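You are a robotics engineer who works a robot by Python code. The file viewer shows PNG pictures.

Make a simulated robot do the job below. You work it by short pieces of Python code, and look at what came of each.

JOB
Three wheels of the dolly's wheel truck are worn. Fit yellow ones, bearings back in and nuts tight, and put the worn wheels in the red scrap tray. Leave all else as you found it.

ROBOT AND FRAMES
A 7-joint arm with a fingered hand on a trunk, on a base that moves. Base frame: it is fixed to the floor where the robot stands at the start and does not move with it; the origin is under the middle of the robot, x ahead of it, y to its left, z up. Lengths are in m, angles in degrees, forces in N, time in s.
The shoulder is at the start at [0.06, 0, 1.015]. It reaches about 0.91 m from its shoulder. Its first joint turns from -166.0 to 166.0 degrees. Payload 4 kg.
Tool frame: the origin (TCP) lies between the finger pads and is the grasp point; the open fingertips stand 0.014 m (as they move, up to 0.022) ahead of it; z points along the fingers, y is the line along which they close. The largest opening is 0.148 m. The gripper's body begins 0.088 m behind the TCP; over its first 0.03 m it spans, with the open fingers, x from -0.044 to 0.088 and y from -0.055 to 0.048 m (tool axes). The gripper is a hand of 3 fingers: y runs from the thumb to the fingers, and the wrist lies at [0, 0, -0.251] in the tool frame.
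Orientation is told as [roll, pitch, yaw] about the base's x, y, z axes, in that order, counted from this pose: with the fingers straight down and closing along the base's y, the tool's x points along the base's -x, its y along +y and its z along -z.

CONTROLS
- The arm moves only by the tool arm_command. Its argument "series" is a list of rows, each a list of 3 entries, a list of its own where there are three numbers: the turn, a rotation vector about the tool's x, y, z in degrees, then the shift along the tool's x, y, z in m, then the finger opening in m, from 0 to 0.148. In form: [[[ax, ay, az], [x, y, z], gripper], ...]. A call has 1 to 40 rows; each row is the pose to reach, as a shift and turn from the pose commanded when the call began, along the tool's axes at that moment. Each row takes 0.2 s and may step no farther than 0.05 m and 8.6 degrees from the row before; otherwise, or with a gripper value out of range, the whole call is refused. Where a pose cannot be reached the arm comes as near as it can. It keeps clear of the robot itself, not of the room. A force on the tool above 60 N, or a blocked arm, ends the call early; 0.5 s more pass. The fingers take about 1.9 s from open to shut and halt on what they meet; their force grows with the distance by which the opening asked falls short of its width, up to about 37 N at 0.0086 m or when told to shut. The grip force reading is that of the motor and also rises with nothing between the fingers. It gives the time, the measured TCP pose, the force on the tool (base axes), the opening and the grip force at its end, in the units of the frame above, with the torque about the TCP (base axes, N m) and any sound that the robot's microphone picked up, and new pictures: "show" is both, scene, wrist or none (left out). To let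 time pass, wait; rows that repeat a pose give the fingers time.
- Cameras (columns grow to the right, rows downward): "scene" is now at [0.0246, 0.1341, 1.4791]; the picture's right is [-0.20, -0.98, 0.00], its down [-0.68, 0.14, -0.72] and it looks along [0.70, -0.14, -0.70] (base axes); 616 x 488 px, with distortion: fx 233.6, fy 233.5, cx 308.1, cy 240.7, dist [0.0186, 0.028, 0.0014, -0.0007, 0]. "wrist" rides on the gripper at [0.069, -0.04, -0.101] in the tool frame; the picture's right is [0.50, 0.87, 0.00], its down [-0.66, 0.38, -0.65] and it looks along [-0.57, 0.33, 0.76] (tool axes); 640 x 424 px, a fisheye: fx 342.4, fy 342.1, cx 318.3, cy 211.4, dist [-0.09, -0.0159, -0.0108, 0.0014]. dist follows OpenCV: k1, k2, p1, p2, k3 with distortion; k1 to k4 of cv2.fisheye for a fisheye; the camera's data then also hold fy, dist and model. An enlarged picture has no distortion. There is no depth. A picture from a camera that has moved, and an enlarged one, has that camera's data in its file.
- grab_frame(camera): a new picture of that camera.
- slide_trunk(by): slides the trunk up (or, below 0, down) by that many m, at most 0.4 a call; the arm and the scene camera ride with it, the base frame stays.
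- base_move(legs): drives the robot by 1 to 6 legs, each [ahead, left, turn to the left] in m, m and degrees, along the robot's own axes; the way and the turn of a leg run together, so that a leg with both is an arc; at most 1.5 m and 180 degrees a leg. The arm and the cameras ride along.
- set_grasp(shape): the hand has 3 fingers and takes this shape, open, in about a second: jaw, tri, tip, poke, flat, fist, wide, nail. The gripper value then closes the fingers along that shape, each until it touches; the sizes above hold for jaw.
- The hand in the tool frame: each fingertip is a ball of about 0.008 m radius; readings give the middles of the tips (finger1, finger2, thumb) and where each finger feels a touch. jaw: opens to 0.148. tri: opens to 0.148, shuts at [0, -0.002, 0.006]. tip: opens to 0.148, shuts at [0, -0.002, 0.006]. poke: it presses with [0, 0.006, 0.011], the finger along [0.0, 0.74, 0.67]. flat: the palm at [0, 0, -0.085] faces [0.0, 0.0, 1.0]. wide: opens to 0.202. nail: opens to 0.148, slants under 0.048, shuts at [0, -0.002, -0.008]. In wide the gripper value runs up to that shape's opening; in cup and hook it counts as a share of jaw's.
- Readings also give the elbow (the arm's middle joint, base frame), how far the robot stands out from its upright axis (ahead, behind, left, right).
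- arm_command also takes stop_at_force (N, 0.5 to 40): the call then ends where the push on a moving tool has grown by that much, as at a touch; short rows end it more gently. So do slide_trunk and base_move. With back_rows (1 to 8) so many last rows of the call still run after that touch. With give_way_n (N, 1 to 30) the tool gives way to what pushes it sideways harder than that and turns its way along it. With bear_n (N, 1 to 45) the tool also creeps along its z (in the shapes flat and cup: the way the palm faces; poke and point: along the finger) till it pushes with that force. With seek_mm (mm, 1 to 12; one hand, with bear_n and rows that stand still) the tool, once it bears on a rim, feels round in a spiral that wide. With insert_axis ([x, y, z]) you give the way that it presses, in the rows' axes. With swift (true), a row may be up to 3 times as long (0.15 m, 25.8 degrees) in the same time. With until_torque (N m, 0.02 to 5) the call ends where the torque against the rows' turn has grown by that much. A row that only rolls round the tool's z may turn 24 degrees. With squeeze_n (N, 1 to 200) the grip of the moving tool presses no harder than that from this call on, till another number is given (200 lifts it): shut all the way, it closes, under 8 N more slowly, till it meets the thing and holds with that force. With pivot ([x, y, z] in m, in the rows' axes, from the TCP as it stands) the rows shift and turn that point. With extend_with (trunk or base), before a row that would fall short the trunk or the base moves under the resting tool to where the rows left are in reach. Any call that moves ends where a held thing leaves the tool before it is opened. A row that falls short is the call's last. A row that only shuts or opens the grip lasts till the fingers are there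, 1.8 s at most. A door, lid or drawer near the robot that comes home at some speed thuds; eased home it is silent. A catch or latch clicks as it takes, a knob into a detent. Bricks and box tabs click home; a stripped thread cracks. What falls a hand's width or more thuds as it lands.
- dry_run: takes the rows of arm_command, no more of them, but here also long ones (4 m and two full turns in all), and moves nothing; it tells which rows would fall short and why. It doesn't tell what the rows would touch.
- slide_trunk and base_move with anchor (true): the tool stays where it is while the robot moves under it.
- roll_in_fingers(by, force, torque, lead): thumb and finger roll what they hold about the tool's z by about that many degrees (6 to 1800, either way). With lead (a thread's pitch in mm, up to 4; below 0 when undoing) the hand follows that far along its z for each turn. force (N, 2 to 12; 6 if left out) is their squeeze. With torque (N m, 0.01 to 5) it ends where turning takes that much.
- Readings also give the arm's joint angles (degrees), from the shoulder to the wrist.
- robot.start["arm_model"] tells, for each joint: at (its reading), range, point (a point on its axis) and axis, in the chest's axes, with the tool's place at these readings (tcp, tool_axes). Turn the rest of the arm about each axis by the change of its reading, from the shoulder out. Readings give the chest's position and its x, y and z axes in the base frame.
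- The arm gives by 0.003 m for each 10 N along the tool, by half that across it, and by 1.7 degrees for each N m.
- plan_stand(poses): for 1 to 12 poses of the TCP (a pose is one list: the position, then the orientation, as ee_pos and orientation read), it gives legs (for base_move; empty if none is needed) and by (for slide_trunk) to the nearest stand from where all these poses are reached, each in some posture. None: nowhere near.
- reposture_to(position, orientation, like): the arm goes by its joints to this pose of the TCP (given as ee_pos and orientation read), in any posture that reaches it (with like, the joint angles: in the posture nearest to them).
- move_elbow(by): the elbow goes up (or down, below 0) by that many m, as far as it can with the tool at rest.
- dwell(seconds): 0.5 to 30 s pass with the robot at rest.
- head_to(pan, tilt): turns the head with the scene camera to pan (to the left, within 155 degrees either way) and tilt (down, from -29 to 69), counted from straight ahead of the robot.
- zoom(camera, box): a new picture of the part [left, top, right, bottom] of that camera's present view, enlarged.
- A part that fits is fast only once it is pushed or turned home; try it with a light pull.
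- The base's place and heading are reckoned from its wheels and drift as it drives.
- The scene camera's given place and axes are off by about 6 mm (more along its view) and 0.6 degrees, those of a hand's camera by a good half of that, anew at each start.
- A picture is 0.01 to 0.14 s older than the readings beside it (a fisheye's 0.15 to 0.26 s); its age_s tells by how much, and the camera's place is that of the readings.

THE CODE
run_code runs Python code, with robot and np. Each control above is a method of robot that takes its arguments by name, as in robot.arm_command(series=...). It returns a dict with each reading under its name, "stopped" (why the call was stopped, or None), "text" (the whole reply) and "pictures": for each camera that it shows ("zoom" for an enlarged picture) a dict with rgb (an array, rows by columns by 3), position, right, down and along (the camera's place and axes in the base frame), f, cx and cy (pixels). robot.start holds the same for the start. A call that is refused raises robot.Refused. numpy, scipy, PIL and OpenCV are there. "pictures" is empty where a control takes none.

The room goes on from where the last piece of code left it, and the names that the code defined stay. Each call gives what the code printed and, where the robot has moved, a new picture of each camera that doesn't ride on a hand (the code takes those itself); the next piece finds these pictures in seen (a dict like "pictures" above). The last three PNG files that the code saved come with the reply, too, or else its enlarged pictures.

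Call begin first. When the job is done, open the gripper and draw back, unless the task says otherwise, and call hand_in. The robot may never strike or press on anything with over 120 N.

Request:
begin()

```text
The code runs in /workdir/runs/start0.
time_s: 0.0
ee_pos: [0.354, -0.3064, 1.1979]
orientation: [0.0, 0.0, 0.0]
contact_force: [-0.2, -0.3, -0.6]
moment: [0.0, -0.02, 0.03]
width: 0.1476
grasp_force: 0.0
shape: jaw
fingertips: [[0.0705, 0.0414, 0.0066], [-0.0712, 0.0403, 0.0057], [0.0001, -0.0822, 0.006]]
joint angles: [71.3, 17.0, 36.9, 60.7, -10.5, 105.3, -128.4]
elbow: [0.1202, -0.1095, 1.328]
trunk travel left (down, up): [-0.45, 0.14]
robot x, y, heading: [-0.0023, 0.0018, -0.0]
stands out: [0.437, 0.285, 0.323, 0.396]
chest position: [0.0003, 0.0007, 1.0147]
chest axes: [[1.0, 0.0, 0.0], [0.0, 1.0, 0.0], [0.0, 0.0, 1.0]]
head pan, tilt: [-11.3, 44.1]
at 0 s; pictures: scene
```

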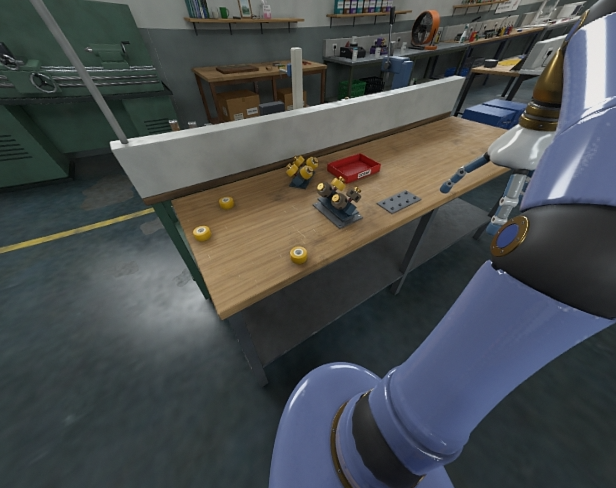

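```python
from PIL import Image
import cv2, json, time
print({k:(v if k!='pictures' else None) for k,v in robot.start.items()})
def save(p,name):
    Image.fromarray(np.asarray(p['rgb']).astype(np.uint8)).save(name)
r=robot.zoom(camera='scene',box=[270,140,430,240]); save(r['pictures']['zoom'],'z1.png')
print({k:v for k,v in r['pictures']['zoom'].items() if k!='rgb'}, r['pictures']['zoom']['rgb'].shape)
r=robot.zoom(camera='scene',box=[300,165,380,235]); save(r['pictures']['zoom'],'z2.png')
r=robot.zoom(camera='scene',box=[180,140,340,280]); save(r['pictures']['zoom'],'z3.png')
```

```text
{'stopped': None, 'text': 'time_s: 0.0\nee_pos: [0.354, -0.3064, 1.1979]\norientation: [0.0, 0.0, 0.0]\ncontact_force: [-0.2, -0.3, -0.6]\nmoment: [0.0, -0.02, 0.03]\nwidth: 0.1476\ngrasp_force: 0.0\nshape: jaw\nfingertips: [[0.0705, 0.0414, 0.0066], [-0.0712, 0.0403, 0.0057], [0.0001, -0.0822, 0.006]]\njoint angles: [71.3, 17.0, 36.9, 60.7, -10.5, 105.3, -128.4]\nelbow: [0.1202, -0.1095, 1.328]\ntrunk travel left (down, up): [-0.45, 0.14]\nrobot x, y, heading: [-0.0023, 0.0018, -0.0]\nstands out: [0.437, 0.285, 0.323, 0.396]\nchest position: [0.0003, 0.0007, 1.0147]\nchest axes: [[1.0, 0.0, 0.0], [0.0, 1.0, 0.0], [0.0, 0.0, 1.0]]\nhead pan, tilt: [-11.3, 44.1]', 'time_s': 0.0, 'ee_pos': [0.354, -0.3064, 1.1979], 'orientation': [0.0, 0.0, 0.0], 'contact_force': [-0.2, -0.3, -0.6], 'moment': [0.0, -0.02, 0.03], 'width': 0.1476, 'grasp_force': 0.0, 'shape': 'jaw', 'fingertips': [[0.0705, 0.0414, 0.0066], [-0.0712, 0.0403, 0.0057], [0.0001, -0.0822, 0.006]], 'joint angles': [71.3, 17.0, 36.9, 60.7, -10.5, 105.3, -128.4], 'elbow': [0.1202, -0.1095, 1.328], 'trunk travel left (down, up)': [-0.45, 0.14], 'robot x, y, heading': [-0.0023, 0.0018, -0.0], 'stands out': [0.437, 0.285, 0.323, 0.396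], 'chest position': [0.0003, 0.0007, 1.0147], 'chest axes': [[1.0, 0.0, 0.0], [0.0, 1.0, 0.0], [0.0, 0.0, 1.0]], 'head pan, tilt': [-11.3, 44.1], 'pictures': None, 'arm_model': {'at': [71.34, 16.96, 36.93, 60.72, -10.45, 105.3, -128.37], 'range': [[-164.0, 164.0], [-84.0, 118.0], [-147.0, 147.0], [2.0, 147.0], [-164.0, 164.0], [-115.0, 115.0], [-172.0, 172.0]], 'point': [[0.06, 0.0, -0.1617], [0.06, 0.0, 0.0002], [0.0694, -0.0279, 0.0968], [0.1211, -0.1124, 0.3137], [0.1877, -0.1737, 0.3757], [0.3539, -0.3055, 0.4338], [0.354, -0.3055, 0.3638]], 'axis': [[0.0, 0.0, -1.0], [0.9474, 0.32, 0.0], [0.0933, -0.2763, 0.9565], [0.5734, 0.8003, 0.1753], [0.7556, -0.5992, 0.2645], [0.6213, 0.7836, 0.0003], [0.0007, -0.0002, -1.0]], 'slides': [False, False, False, False, False, False, False], 'tcp': [0.3541, -0.3056, 0.1831], 'tool_axes': [[-1.0, 0.0008, -0.0007], [0.0008, 1.0, -0.0002], [0.0007, -0.0002, -1.0]]}}
{'position': array([0.0246, 0.1341, 1.4791]), 'right': array([-0.1953, -0.9808,  0.    ]), 'down': array([-0.6828,  0.1359, -0.7179]), 'along': array([ 0.7041, -0.1402, -0.6962]), 'f': 903.7, 'cx': 147.2, 'cy': 439.5, 'age_s': 0.118} (488, 616, 3)
at 0 s; pictures: z1.png, z2.png, z3.png
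```

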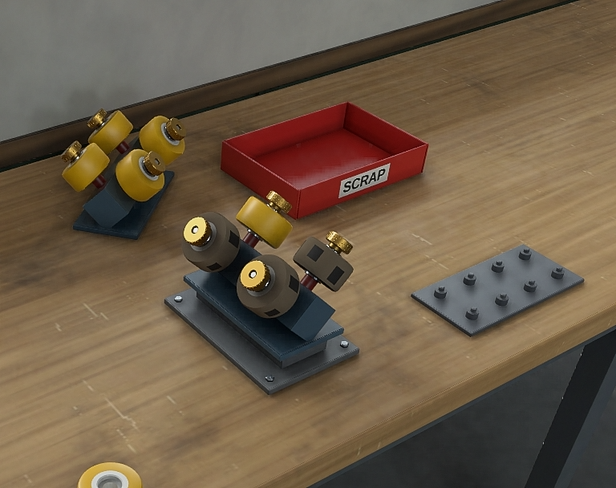

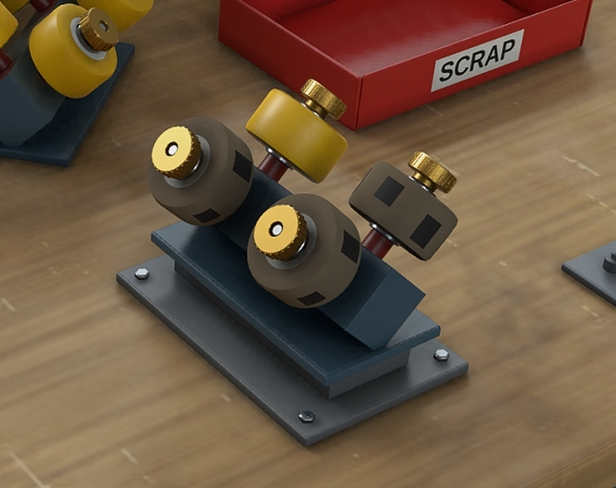

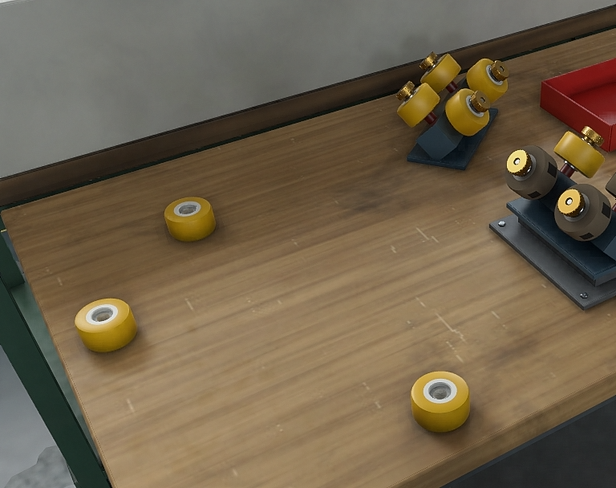

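```python
r=robot.zoom(camera='scene',box=[312,172,368,217]); save(r['pictures']['zoom'],'z1.png')
r=robot.zoom(camera='scene',box=[280,150,330,192]); save(r['pictures']['zoom'],'z2.png')
r=robot.zoom(camera='scene',box=[275,236,325,276]); save(r['pictures']['zoom'],'z3.png')
```

```text
at 0 s; pictures: z1.png, z2.png, z3.png
```

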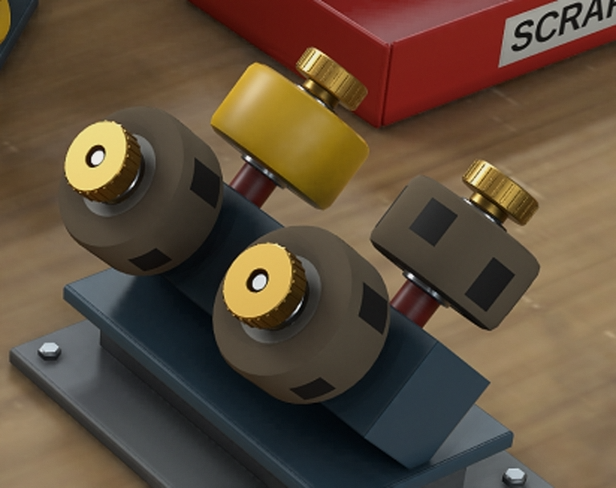

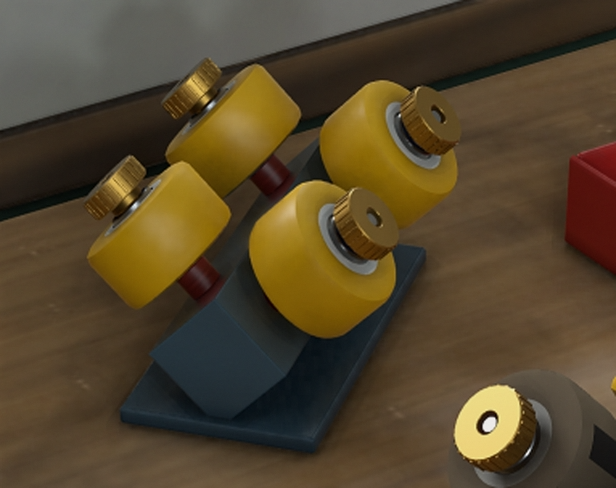

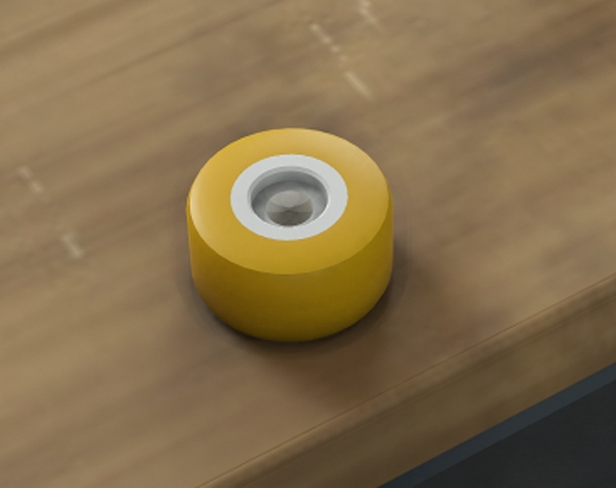

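```python
r=robot.zoom(camera='scene',box=[372,182,428,226]); save(r['pictures']['zoom'],'z1.png')
r=robot.grab_frame(camera='wrist'); save(r['pictures']['wrist'],'w.png'); print({k:v for k,v in r['pictures']['wrist'].items() if k!='rgb'})
r=robot.grab_frame(camera='scene'); print({k:v for k,v in r['pictures']['scene'].items() if k!='rgb'}); S0=r['pictures']['scene']
Image.fromarray(S0['rgb']).resize((1232,976),Image.LANCZOS).save('s.png')
```

```text
{'position': array([ 0.2845, -0.346 ,  1.2986]), 'right': array([-0.4986,  0.8668, -0.0013]), 'down': array([0.6546, 0.3776, 0.6548]), 'along': array([ 0.5681,  0.3257, -0.7557]), 'f': 342.4, 'cx': 318.3, 'cy': 211.4, 'fy': 342.1, 'dist': array([-0.09  , -0.0159, -0.0108,  0.0014]), 'model': 'fisheye', 'age_s': 0.189}
{'position': array([0.0246, 0.1341, 1.4791]), 'right': array([-0.1953, -0.9808,  0.    ]), 'down': array([-0.6828,  0.1359, -0.7179]), 'along': array([ 0.7041, -0.1402, -0.6962]), 'f': 233.6, 'cx': 308.1, 'cy': 240.7, 'fy': 233.5, 'dist': array([ 0.0186,  0.028 ,  0.0014, -0.0007,  0.    ]), 'model': 'radial', 'age_s': 0.118}
at 0 s; pictures: z1.png, w.png, s.png
```

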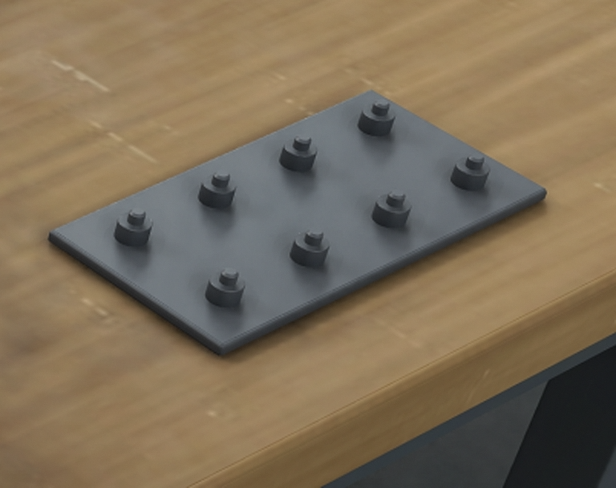

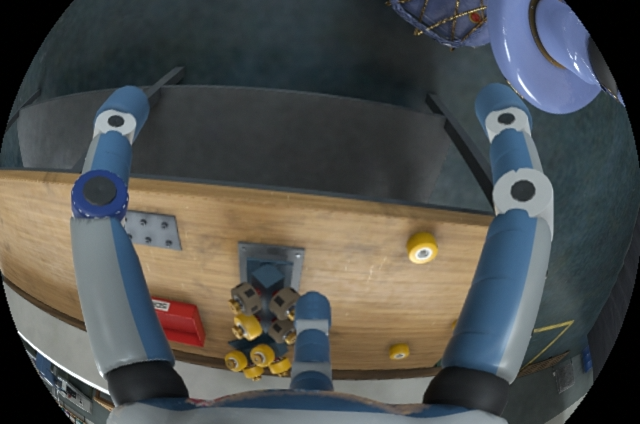

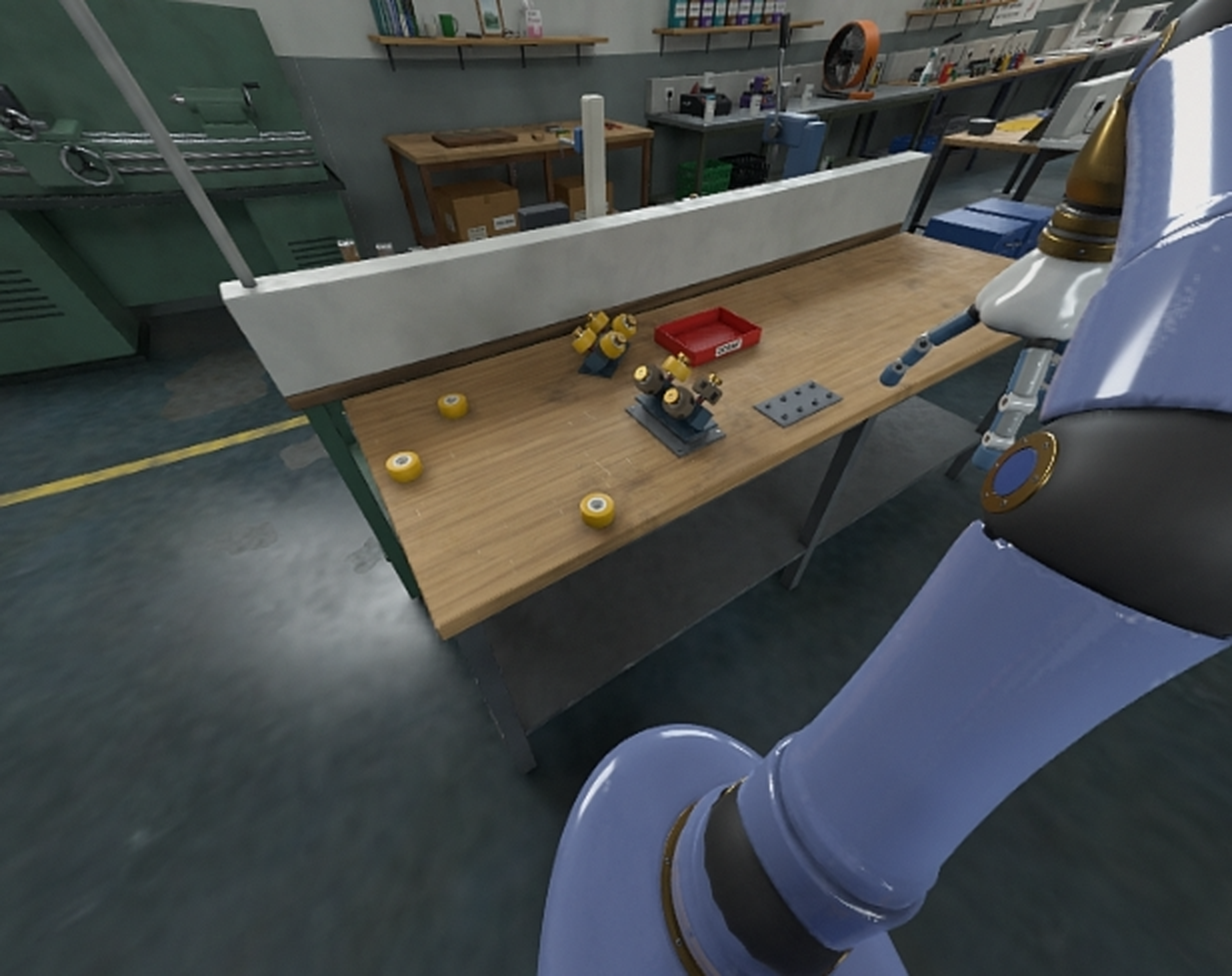

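```python
from scipy.spatial.transform import Rotation as Rot
np.set_printoptions(precision=4,suppress=True,linewidth=160)
def ray(p,u,v):
    fx=p['f']; fy=p.get('fy',fx)
    K=np.array([[fx,0,p['cx']],[0,fy,p['cy']],[0,0,1.]])
    pt=np.array([[[u,v]]],float)
    m=p.get('model')
    if m=='fisheye':
        xd=(u-p['cx'])/fx; yd=(v-p['cy'])/fy; rd=np.hypot(xd,yd); k=p['dist']; th=rd
        for _ in range(30):
            f=th*(1+k[0]*th**2+k[1]*th**4+k[2]*th**6+k[3]*th**8)-rd
            df=1+3*k[0]*th**2+5*k[1]*th**4+7*k[2]*th**6+9*k[3]*th**8
            th-=f/df
        s=np.sin(th)/max(rd,1e-12); c=np.array([xd*s,yd*s,np.cos(th)])
    elif m=='radial':
        x,y=cv2.undistortPointsIter(pt,K,np.array(p['dist'],float),None,None,(3,50,1e-9))[0,0]; c=np.array([x,y,1])
    else:
        c=np.array([(u-p['cx'])/fx,(v-p['cy'])/fy,1])
    d=c[0]*np.array(p['right'])+c[1]*np.array(p['down'])+c[2]*np.array(p['along'])
    return np.array(p['position'],float), d/np.linalg.norm(d)
def proj(p,P):
    P=np.atleast_2d(np.array(P,float))-np.array(p['position'])
    x=P@np.array(p['right']); y=P@np.array(p['down']); z=P@np.array(p['along'])
    fx=p['f']; fy=p.get('fy',fx); m=p.get('model')
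    if m=='fisheye':
        r=np.hypot(x,y); th=np.arctan2(r,z); k=p['dist']
        rd=th*(1+k[0]*th**2+k[1]*th**4+k[2]*th**6+k[3]*th**8)
        a=x/np.maximum(r,1e-12)*rd; b=y/np.maximum(r,1e-12)*rd
    elif m=='radial':
        a0=x/z;b0=y/z;r2=a0*a0+b0*b0;k1,k2,p1,p2,k3=p['dist']
        g=1+k1*r2+k2*r2**2+k3*r2**3
        a=a0*g+2*p1*a0*b0+p2*(r2+2*a0*a0); b=b0*g+p1*(r2+2*b0*b0)+2*p2*a0*b0
    else: a=x/z;b=y/z
    return np.stack([fx*a+p['cx'],fy*b+p['cy']],1)
def onz(p,u,v,z):
    o,d=ray(p,u,v); return o+d*(z-o[2])/d[2]
def tri(obs):
    A=np.zeros((3,3));b=np.zeros(3);L=[]
    for p,u,v in obs:
        o,d=ray(p,u,v);M=np.eye(3)-np.outer(d,d);A+=M;b+=M@o;L.append((o,M))
    X=np.linalg.solve(A,b)
    return X,[round(float(np.linalg.norm(M@(X-o))),4) for o,M in L]
W0=robot.grab_frame(camera='wrist')['pictures']['wrist']
print('wheel near',tri([(S0,298.5,252),(W0,424,253)]))
print('wheel far',tri([(S0,226,200.5),(W0,400,354)]))
print('plate corner',tri([(S0,391.8,214),(W0,176,216)]))
print('base corner',tri([(S0,340,229),(W0,304,249)]))
print('base corner2',tri([(S0,362,217),(W0,239,242)]))
```

```text
wheel near (array([0.5846, 0.0579, 0.8812]), [0.0033, 0.0033])
wheel far (array([0.9577, 0.3222, 0.8829]), [0.0038, 0.0038])
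plate corner (array([ 0.7523, -0.3808,  0.8575]), [0.0045, 0.0045])
base corner (array([ 0.7068, -0.1331,  0.8541]), [0.0058, 0.0058])
base corner2 (array([ 0.7585, -0.248 ,  0.8541]), [0.0024, 0.0024])
at 0 s; pictures: none, as the robot has not moved
```

```python
for n,(u,v,z) in dict(cornerFL=(221,314,.85),cornerBL=(172,200,.85),front2=(436,207,.85),front3=(500,171,.85),backR=(452,116,.85),w1=(298.5,252,.88),w2=(226,200.5,.88),w3=(202,230.5,.88),
  b1=(313,205,.855),b2=(340,228,.855),b3=(362,216.5,.855),p1=(376.5,203,.855),p2=(391.8,214,.855),p3=(421.5,199,.855),p4=(405.5,190,.855),
  t1=(327.5,164,.885),t2=(360,154,.885),t3=(381,164,.885),t4=(347,177,.885),s1=(289.5,186,.855),s2=(305,188,.855),legfoot=(266,386,0),leg2=(396,294,0)).items():
    print(n,onz(S0,u,v,z))
print(robot.plan_stand(poses=[[0.78,-0.15,1.0,0,0,0]]))
```

```text
cornerFL [0.4102 0.3154 0.85  ]
cornerBL [1.0526 0.5756 0.85  ]
front2 [ 0.7629 -0.601   0.85  ]
front3 [ 0.9901 -1.1137  0.85  ]
backR [ 1.8799 -1.4454  0.85  ]
w1 [0.5812 0.0576 0.88  ]
w2 [0.9551 0.3222 0.88  ]
w3 [0.7655 0.4015 0.88  ]
b1 [ 0.8807 -0.0591  0.855 ]
b2 [ 0.7033 -0.1333  0.855 ]
b3 [ 0.7572 -0.2478  0.855 ]
p1 [ 0.8388 -0.3487  0.855 ]
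p2 [ 0.7484 -0.3805  0.855 ]
p3 [ 0.8275 -0.5663  0.855 ]
p4 [ 0.9142 -0.5318  0.855 ]
t1 [ 1.2008 -0.2093  0.885 ]
t2 [ 1.2862 -0.4291  0.885 ]
t3 [ 1.1419 -0.4971  0.885 ]
t4 [ 1.0428 -0.27    0.885 ]
s1 [1.0641 0.023  0.855 ]
s2 [ 1.0303 -0.0504  0.855 ]
legfoot [0.4414 0.2866 0.    ]
leg2 [ 0.8441 -0.6868  0.    ]
{'stopped': None, 'text': 'legs: [[0.225, -0.075, 0.0]]\nby: 0.1', 'legs': [[0.225, -0.075, 0.0]], 'by': 0.1, 'pictures': {}}
at 0 s; pictures: scene
```

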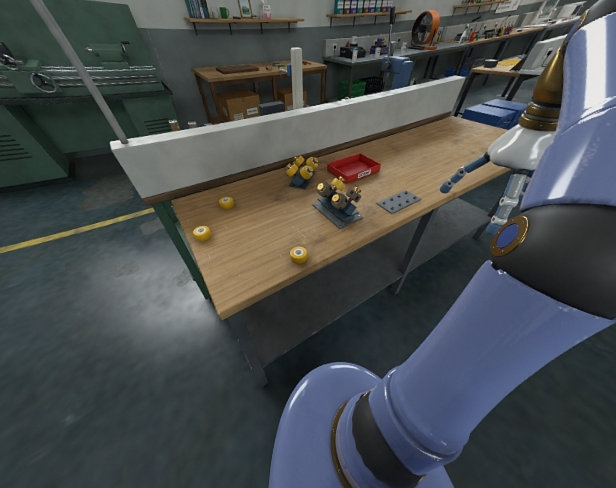

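```python
r=robot.head_to(pan=30,tilt=69); save(r['pictures']['scene'],'a.png'); print(r['text'])
r=robot.head_to(pan=120,tilt=69); save(r['pictures']['scene'],'b.png')
r=robot.head_to(pan=-11,tilt=44)
print([m for m in dir(robot) if not m.startswith('_')])
```

```text
time_s: 1.5
ee_pos: [0.3541, -0.3064, 1.1979]
orientation: [0.0, 0.0, 0.0]
contact_force: [-0.4, -0.4, 0.8]
moment: [0.01, -0.02, 0.02]
width: 0.1476
grasp_force: 0.0
shape: jaw
fingertips: [[0.0705, 0.0414, 0.0066], [-0.0712, 0.0403, 0.0057], [0.0001, -0.0822, 0.006]]
joint angles: [71.3, 17.0, 36.9, 60.7, -10.5, 105.3, -128.4]
elbow: [0.1202, -0.1095, 1.328]
trunk travel left (down, up): [-0.45, 0.14]
robot x, y, heading: [-0.0023, 0.0018, -0.0]
stands out: [0.437, 0.285, 0.341, 0.396]
chest position: [0.0003, 0.0007, 1.0147]
chest axes: [[1.0, 0.0, 0.0], [0.0, 1.0, 0.0], [0.0, 0.0, 1.0]]
head pan, tilt: [30.0, 68.7]
['Refused', 'start']
at 6 s; pictures: scene, a.png, b.png
```

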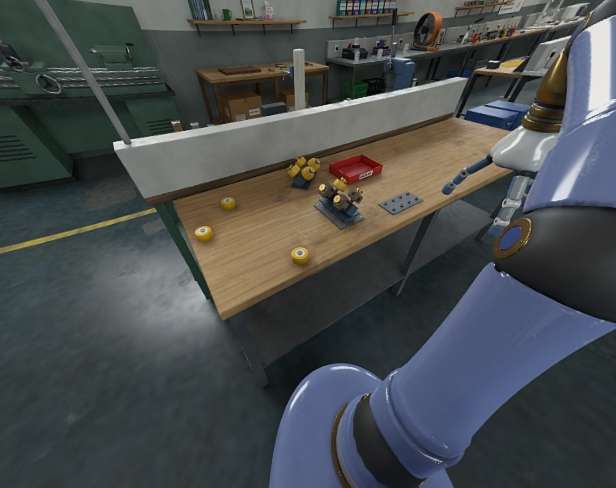

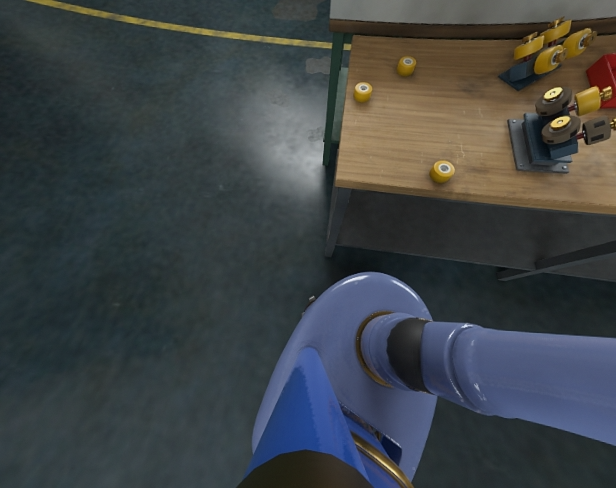

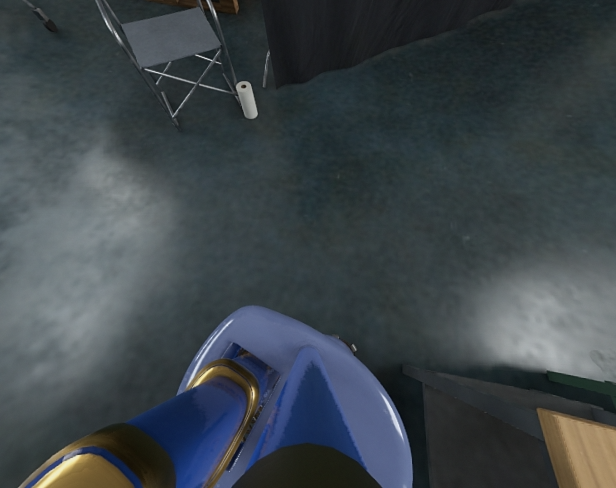

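```python
R0=np.diag([-1.,1,-1])
def ori2R(o): return Rot.from_euler('xyz',o,degrees=True).as_matrix()@R0
def R2ori(R): return list(Rot.from_matrix(R@R0.T).as_euler('xyz',degrees=True))
AM=robot.start['arm_model']
QAT=np.array(AM['at']); QR=np.array(AM['range']); AP=np.array(AM['point']); AX=np.array(AM['axis']); AX/=np.linalg.norm(AX,axis=1)[:,None]
def fk_chest(q):
    R=np.eye(3);t=np.zeros(3);pts=[];axs=[]
    for i in range(7):
        pts.append(R@AP[i]+t);axs.append(R@AX[i])
        Ri=Rot.from_rotvec(AX[i]*np.radians(q[i]-QAT[i])).as_matrix()
        ti=AP[i]-Ri@AP[i]
        t=R@ti+t;R=R@Ri
    return R@np.array(AM['tcp'])+t, R@np.array(AM['tool_axes']).T, np.array(pts), np.array(axs)
def ik_chest(p,R,q0,it=100):
    q=np.array(q0,float)
    for _ in range(it):
        pp,RR,pts,axs=fk_chest(q)
        e=np.r_[p-pp,0.3*Rot.from_matrix(R@RR.T).as_rotvec()]
        if np.linalg.norm(e)<2e-4: break
        J=np.vstack([np.cross(axs,pp-pts).T,0.3*axs.T])
        dq=np.degrees(J.T@np.linalg.solve(J@J.T+1e-4*np.eye(6),e))
        m=np.abs(dq).max()
        if m>15: dq*=15/m
        q=np.clip(q+dq,QR[:,0],QR[:,1])
    return q,np.linalg.norm(e)
A=robot.head_to(pan=0,tilt=69)['pictures']['scene']; save(A,'a.png')
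print(A['position'])
r=robot.dwell(seconds=0.5); print(r.keys())
print(fk_chest(r['joint angles'])[:2])
```

```text
[-0.0017  0.151   1.4478]
dict_keys(['stopped', 'text', 'time_s', 'ee_pos', 'orientation', 'contact_force', 'mean force', 'moment', 'width', 'grasp_force', 'shape', 'fingertips', 'joint angles', 'elbow', 'trunk travel left (down, up)', 'robot x, y, heading', 'stands out', 'chest position', 'chest axes', 'head pan, tilt', 'pictures'])
(array([ 0.3541, -0.3059,  0.1829]), array([[-1.    ,  0.0004,  0.0001],
       [ 0.0004,  1.    , -0.0004],
       [-0.0001, -0.0004, -1.    ]]))
at 8 s; pictures: scene, a.png
```

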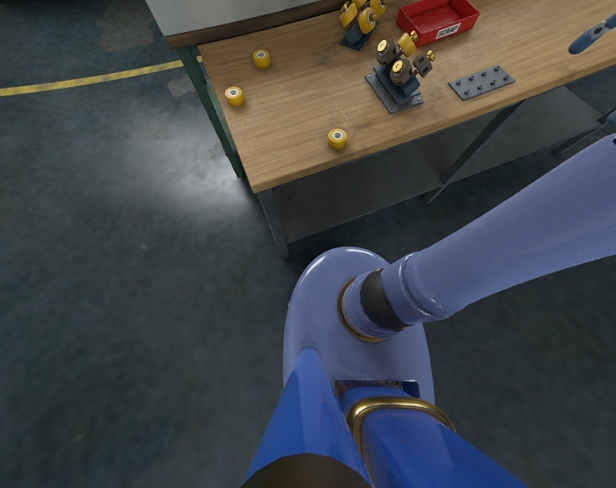

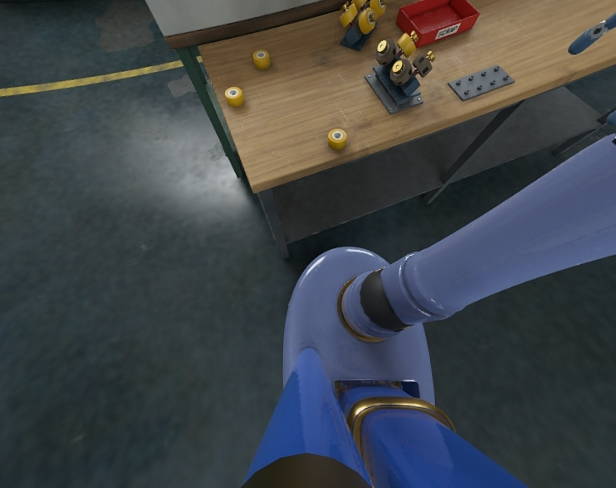

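```python
ST={'r':r,'g':0.148}
def upd(r):
    if 'ee_pos' in r: ST['r']=r
    return r
def pose():
    r=ST['r']; return np.array(r['ee_pos'],float), ori2R(r['orientation'])
def brief(r,tag=''):
    print(tag,'t',r['time_s'],'p',r['ee_pos'],'o',r['orientation'],'F',r.get('mean force',r['contact_force']),'M',r['moment'],'w',r['width'],'gf',r['grasp_force'],'q',r['joint angles'],'STOP' if r['stopped'] else '',r['stopped'] or '')
    ex=[l for l in r['text'].split('\n') if l.split(':')[0] not in ('time_s','ee_pos','orientation','contact_force','mean force','moment','width','grasp_force','shape','fingertips','joint angles','elbow','trunk travel left (down, up)','robot x, y, heading','stands out','chest position','chest axes','head pan, tilt')]
    if ex: print('   ',ex)
def interp(p0,Ra,p1,Rb,step,rstep):
    rv=Rot.from_matrix(Ra.T@Rb).as_rotvec()
    n=int(max(1,np.ceil(np.linalg.norm(p1-p0)/step-1e-9),np.ceil(np.degrees(np.linalg.norm(rv))/rstep-1e-9)))
    return [(p0+(p1-p0)*k/n, Ra@Rot.from_rotvec(rv*k/n).as_matrix()) for k in range(1,n+1)]
def mkrows(path,p0,Ra,g):
    return [[[float(x) for x in Rot.from_matrix(Ra.T@R).as_rotvec(degrees=True)],[float(x) for x in Ra.T@(p-p0)],float(g)] for p,R in path]
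def move(p=None,R=None,g=None,step=0.03,rstep=6,hold=0,quiet=False,**kw):
    p0,Ra=pose()
    p=p0 if p is None else np.array(p,float); R=Ra if R is None else R
    if g is not None: ST['g']=g
    path=interp(p0,Ra,p,R,step,rstep); path+= [path[-1]]*hold
    while path:
        ch=path[:40]; path=path[40:]
        p0,Ra=pose()
        r=upd(robot.arm_command(series=mkrows(ch,p0,Ra,ST['g']),**kw))
        if r['stopped']: break
    if not quiet or r['stopped']: brief(r)
    return r
def rel(sh=(0,0,0),rv=(0,0,0),g=None,step=0.02,rstep=6,hold=0,quiet=False,**kw):
    if g is not None: ST['g']=g
    sh=np.array(sh,float);rv=np.array(rv,float)
    n=int(max(1,np.ceil(np.linalg.norm(sh)/step-1e-9),np.ceil(np.linalg.norm(rv)/rstep-1e-9)))
    rows=[[[float(x) for x in rv*k/n],[float(x) for x in sh*k/n],float(ST['g'])] for k in range(1,n+1)]
    rows+=[rows[-1]]*hold
    r=upd(robot.arm_command(series=rows,**kw))
    if not quiet or r['stopped']: brief(r)
    return r
def dry(p,R):
    p0,Ra=pose()
    return robot.dry_run(series=mkrows([(np.array(p,float),R)],p0,Ra,ST['g']))['text']
def grab(cam='wrist',name=None,scale=1):
    p=robot.grab_frame(camera=cam)['pictures'][cam]; p['st']={k:v for k,v in ST['r'].items() if k not in('pictures','text')}
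    if name: Image.fromarray(p['rgb']).resize((int(p['rgb'].shape[1]*scale),int(p['rgb'].shape[0]*scale)),Image.LANCZOS).save(name)
    return p
def zoom(cam,box,name=None):
    p=robot.zoom(camera=cam,box=[int(round(b)) for b in box])['pictures']['zoom']; p['st']={k:v for k,v in ST['r'].items() if k not in('pictures','text')}
    if name: save(p,name)
    return p
def zoomat(cam,P,half,name=None):
    f=grab(cam); u,v=proj(f,P)[0]; H,W=f['rgb'].shape[:2]; hv=half*H/W
    u=np.clip(u,half,W-half); v=np.clip(v,hv,H-hv)
    return zoom(cam,[u-half,v-hv,u+half,v+hv],name)
r=move([0.15,-0.42,1.2]); print(r['stands out'])
```

```text
t 9.9 p [0.1506, -0.4174, 1.1975] o [0.1, -0.1, 0.0] F [0.3, 0.0, -0.3] M [0.01, 0.04, -0.01] w 0.1476 gf 0.1 q [95.2, 16.6, 25.3, 59.5, -7.1, 105.3, -162.7]  
    ["joints allow a turn about the tool's z of: [340.0, -10.0]"]
[0.261, 0.285, 0.329, 0.51]
at 10 s; pictures: scene
```

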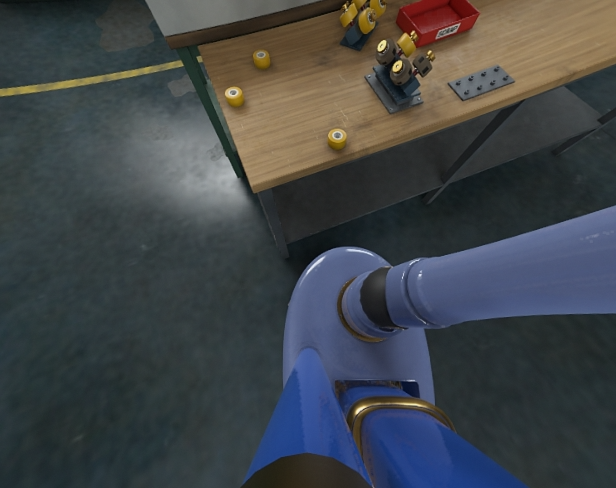

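```python
TH=np.radians(22.1); U=np.array([np.cos(TH),np.sin(TH),0]); Wd=np.array([-np.sin(TH),np.cos(TH),0]); Z=np.array([0,0,1.])
def B(u,w,z): return u*U+w*Wd+z*Z
def toB(p): p=np.array(p); return np.array([p@U,p@Wd,p[2]])
def drive(u,w,h):
    x,y,hh=ST['r']['robot x, y, heading']; t=B(u,w,0)[:2]-np.array([x,y]); c,s=np.cos(np.radians(hh)),np.sin(np.radians(hh))
    r=upd(robot.base_move(legs=[[float(c*t[0]+s*t[1]),float(-s*t[0]+c*t[1]),0.0]])) if abs(h-hh)<0.3 else None
    assert r is not None
    print(r['robot x, y, heading'],toB(list(r['robot x, y, heading'][:2])+[0]),r['stopped']); return r
r=move([0.25,-0.36,1.2])
r=upd(robot.dwell(seconds=1)); brief(r)
r=upd(robot.base_move(legs=[[0,0,22.1]])); print(r['robot x, y, heading'])
r=drive(0.0,-0.42,r['robot x, y, heading'][2])
r=drive(0.16,-0.42,r['robot x, y, heading'][2])
r=upd(robot.head_to(pan=-15,tilt=48)); brief(r)
```

```text
t 11.2 p [0.2522, -0.363, 1.2024] o [-0.1, 0.1, -0.1] F [-0.4, -0.3, -0.8] M [0.05, 0.02, 0.0] w 0.1476 gf 0.0 q [83.3, 13.2, 28.8, 63.6, -6.7, 104.7, -146.7]  
    ["joints allow a turn about the tool's z of: [320.0, -30.0]"]
 t 12.2 p [0.252, -0.3631, 1.2024] o [0.0, 0.0, 0.0] F [0.12, 0.14, -0.08] M [0.0, 0.01, 0.02] w 0.1476 gf 0.1 q [83.4, 13.2, 28.8, 63.5, -6.5, 104.7, -146.9]  
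[0.0025, -0.0023, 22.4]
[0.1571, -0.3988, 23.0] [-0.0045 -0.4286  0.    ] None
[0.3077, -0.3275, 23.1] [ 0.1619 -0.4192  0.    ] None
 t 20.2 p [0.6812, -0.5615, 1.2014] o [0.0, 0.0, 23.1] F [0.4, 0.1, -0.7] M [-0.02, -0.01, 0.02] w 0.1476 gf 0.0 q [83.4, 13.2, 28.8, 63.5, -6.5, 104.7, -146.9]
at 20 s; pictures: scene
```

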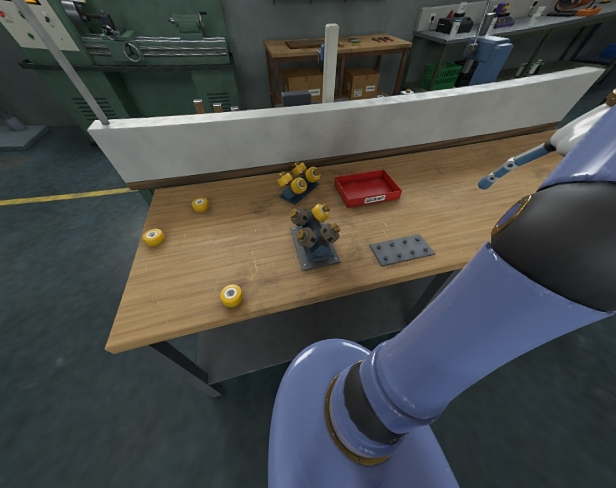

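```python
S1=grab('scene')
Z1=zoom('scene',[275,195,365,275],'z1.png')
Z2=zoom('scene',[285,198,350,252],'z2.png')
Z3=zoom('scene',[365,220,440,280],'z3.png')
for n,(u,v,z) in dict(c=(106,350,.85),e=(434,275,.85)).items(): print(n,toB(onz(S1,u,v,z)))
```

```text
c [0.4945 0.144  0.85  ]
e [ 0.4884 -0.7754  0.85  ]
at 20 s; pictures: z1.png, z2.png, z3.png
```

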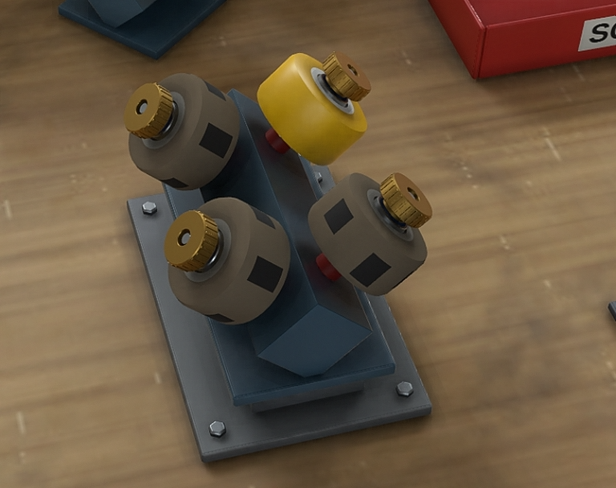

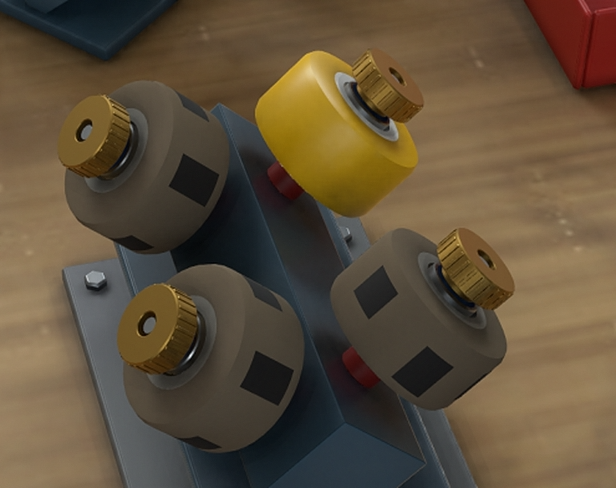

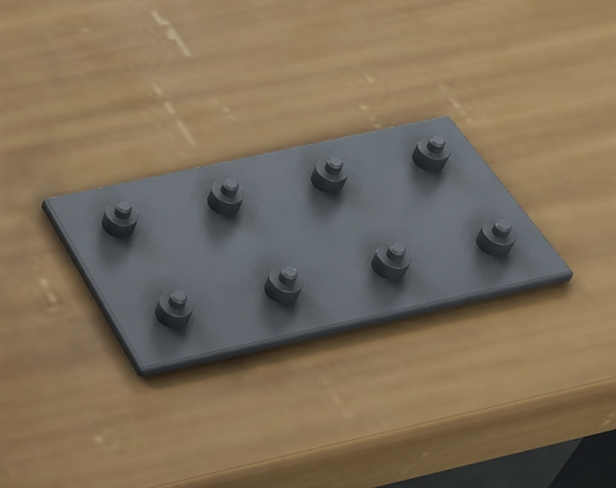

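```python
def Rdown(yaw): return ori2R([0,0,yaw])
print(dry(B(0.58,-0.45,1.10),Rdown(-8)))
r=move(B(0.58,-0.45,1.12),Rdown(-8))
W1=grab('wrist','w.png',1.5)
```

```text
every row is in reach
fingertips at the last pose, as now bent (base frame): [[0.643, -0.148, 1.094], [0.783, -0.168, 1.095], [0.696, -0.28, 1.094]]
 t 23.4 p [0.7049, -0.1989, 1.1212] o [0.0, 0.1, -7.8] F [0.1, -0.8, 0.3] M [0.0, 0.04, 0.01] w 0.1476 gf 0.0 q [57.0, -0.4, 50.4, 93.1, 0.4, 87.3, -65.5]  
    ["joints allow a turn about the tool's z of: [230.0, -100.0]"]
at 23 s; pictures: scene, w.png
```

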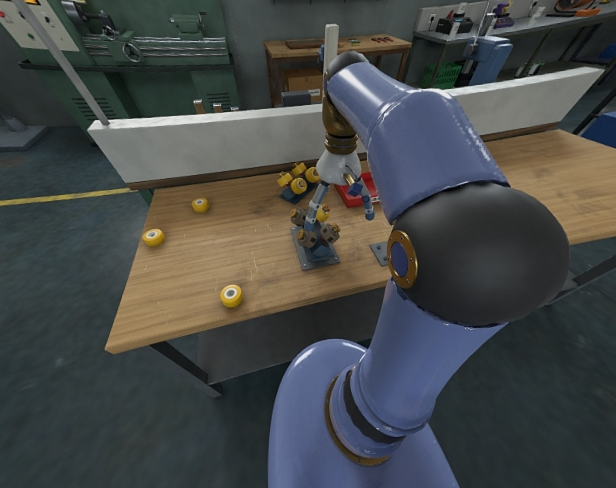

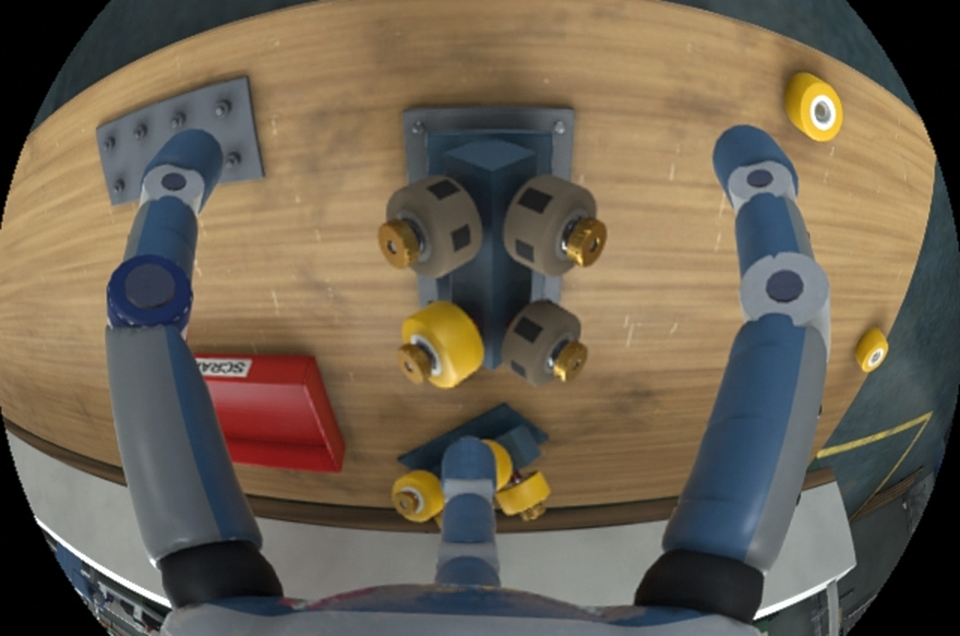

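```python
Za=zoom('wrist',[215,100,440,275],'z1.png')
Zb=zoom('wrist',[240,110,350,190],'z2.png')
Zc=zoom('wrist',[240,190,350,270],'z3.png')
print({k:v for k,v in Za.items() if k not in('rgb','st')},Za['rgb'].shape)
```

```text
{'position': array([ 0.6314, -0.2306,  1.2239]), 'right': array([-0.3755,  0.9268, -0.001 ]), 'down': array([0.702 , 0.2851, 0.6527]), 'along': array([ 0.6051,  0.2444, -0.7577]), 'f': 880.5, 'cx': 290.9, 'cy': 391.6, 'age_s': 0.19} (640, 640, 3)
at 23 s; pictures: z1.png, z2.png, z3.png
```

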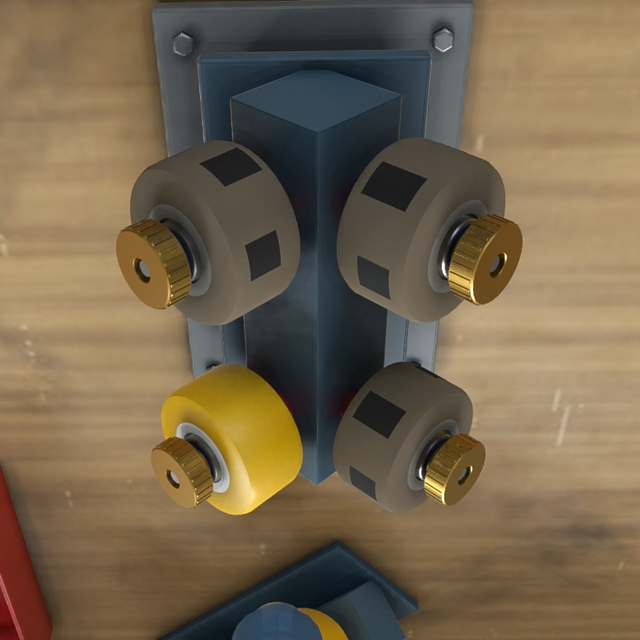

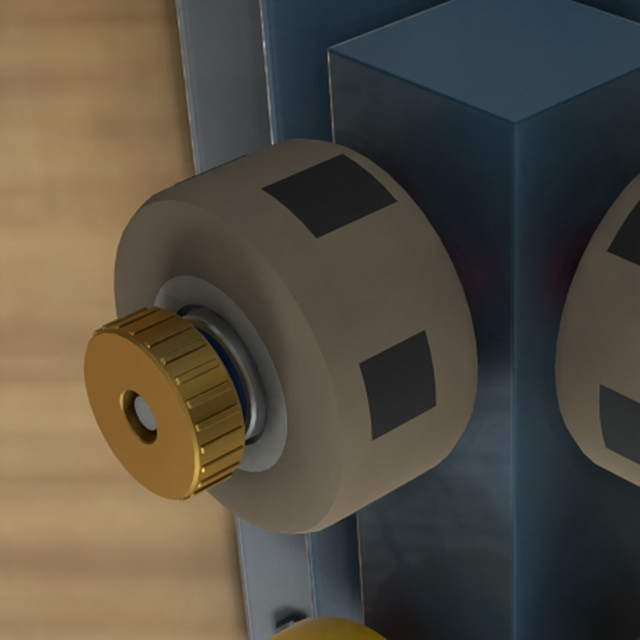

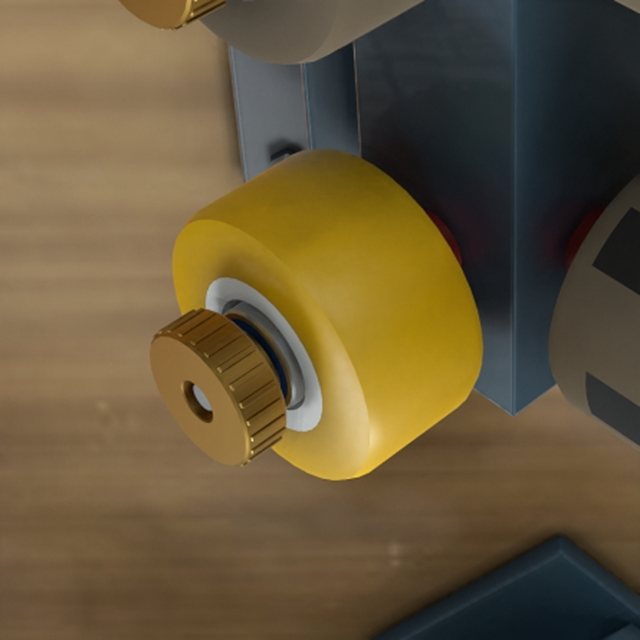

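```python
CAMT=np.array([0.069,-0.04,-0.101])
nutNR,e=tri([(Za,143,266),(Z2,487,268)]); print(toB(nutNR),e)
nutNL,e=tri([(Za,497,263),(Z2,149,325)]); print(toB(nutNL),e)
nutFL,e=tri([(Za,465,473),(Z2,86,132)]); print(toB(nutFL),e)
nutFR,e=tri([(Za,173,477),(Z2,397,77)]); print(toB(nutFR),e)
print(dry(B(0.67,-0.44,1.07),Rdown(-98)))
print(dry(B(0.67,-0.46,1.07),Rdown(82)))
```

```text
[ 0.6761 -0.5081  0.9441] [0.0017, 0.0017]
[ 0.6608 -0.3818  0.9639] [0.0025, 0.0025]
[ 0.7574 -0.3806  0.9692] [0.0033, 0.0033]
[ 0.772  -0.5035  0.9581] [0.003, 0.003]
every row is in reach
fingertips at the last pose, as now bent (base frame): [[0.84, -0.092, 1.064], [0.819, -0.232, 1.064], [0.708, -0.144, 1.063]]
every row is in reach
fingertips at the last pose, as now bent (base frame): [[0.746, -0.239, 1.063], [0.766, -0.098, 1.063], [0.877, -0.186, 1.064]]
at 23 s; pictures: scene
```

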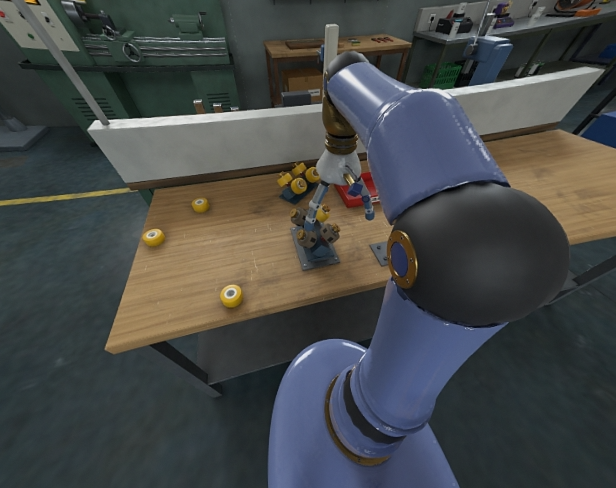

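```python
r=move(B(0.67,-0.44,1.07),Rdown(-98),hold=2)
W2=grab('wrist','w.png',1.5)
Zd=zoomat('wrist',B(0.70,-0.47,0.96),130,'z1.png')
```

```text
t 27.1 p [0.7893, -0.1562, 1.0696] o [0.2, -0.1, -98.4] F [0.53, -0.28, 0.0] M [0.01, 0.01, -0.02] w 0.1476 gf 0.1 q [36.4, 19.8, 43.4, 82.3, -13.7, 83.2, 38.4]  
    ["joints allow a turn about the tool's z of: [140.0, -240.0]"]
at 27 s; pictures: scene, w.png, z1.png
```

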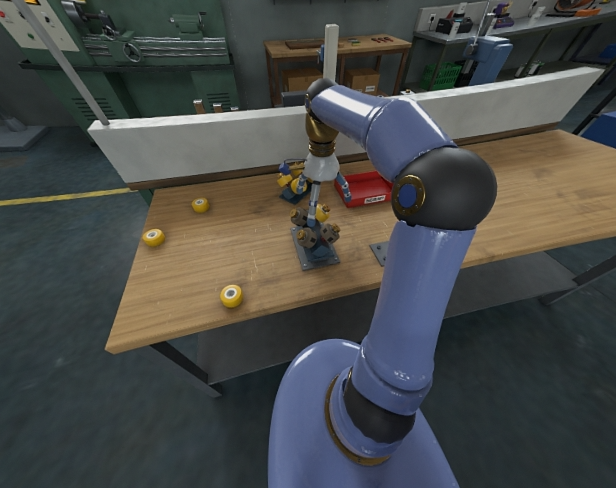

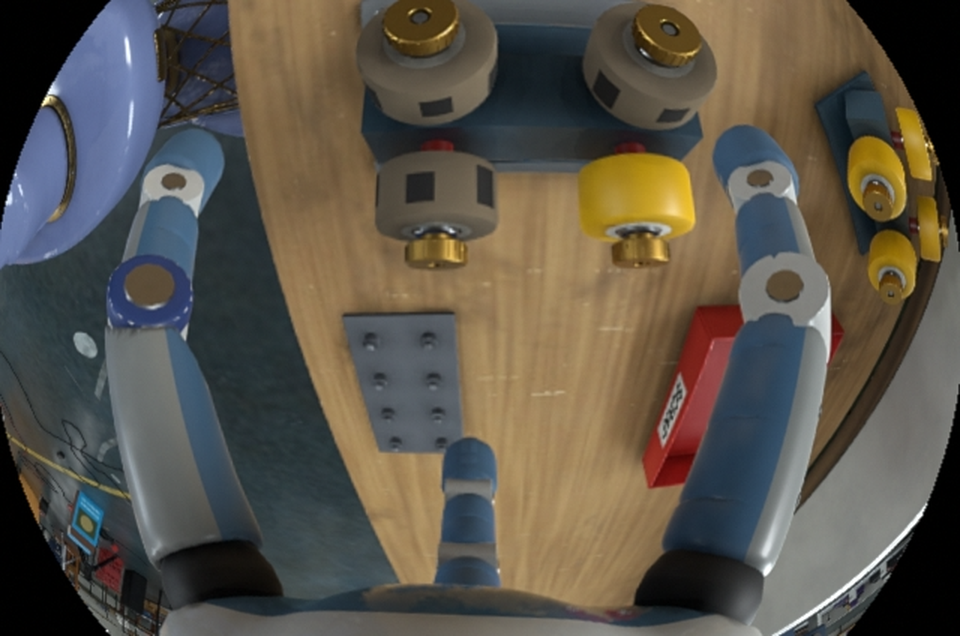

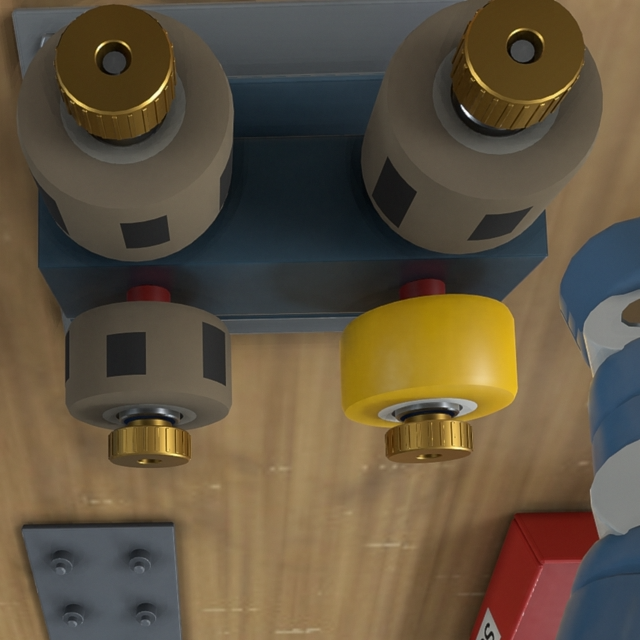

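```python
nutNR,e=tri([(Za,143,266),(Zd,149,459)]); print(toB(nutNR),e)
nutNL,e=tri([(Za,497,263),(Zd,113,58)]); print(toB(nutNL),e)
nutFL,e=tri([(Za,465,473),(Zd,523,46)]); print(toB(nutFL),e)
nutFR,e=tri([(Za,173,477),(Zd,429,456)]); print(toB(nutFR),e)
r=move(B(0.67,-0.41,1.05),Rdown(-98),hold=2)
Ze=zoomat('wrist',nutNR+B(0,0.015,-0.015),55,'z1.png')
Zf=zoomat('wrist',nutNL+B(0,-0.01,-0.01),70,'z2.png')
Zg=zoomat('wrist',nutFR+B(0,0.015,-0.015),55,'z3.png')
```

```text
[ 0.6541 -0.4984  0.9778] [0.0021, 0.0021]
[ 0.6526 -0.3828  0.9796] [0.0019, 0.0019]
[ 0.7472 -0.3812  0.9819] [0.0023, 0.0023]
[ 0.7515 -0.4971  0.9791] [0.0024, 0.0024]
 t 28.2 p [0.7747, -0.1268, 1.0503] o [0.1, 0.3, -97.8] F [-0.35, 0.44, -0.43] M [-0.02, -0.01, 0.02] w 0.1476 gf 0.1 q [35.1, 20.1, 46.4, 86.4, -14.5, 79.5, 42.9]  
    ["joints allow a turn about the tool's z of: [140.0, -250.0]"]
at 28 s; pictures: scene, z1.png, z2.png, z3.png
```

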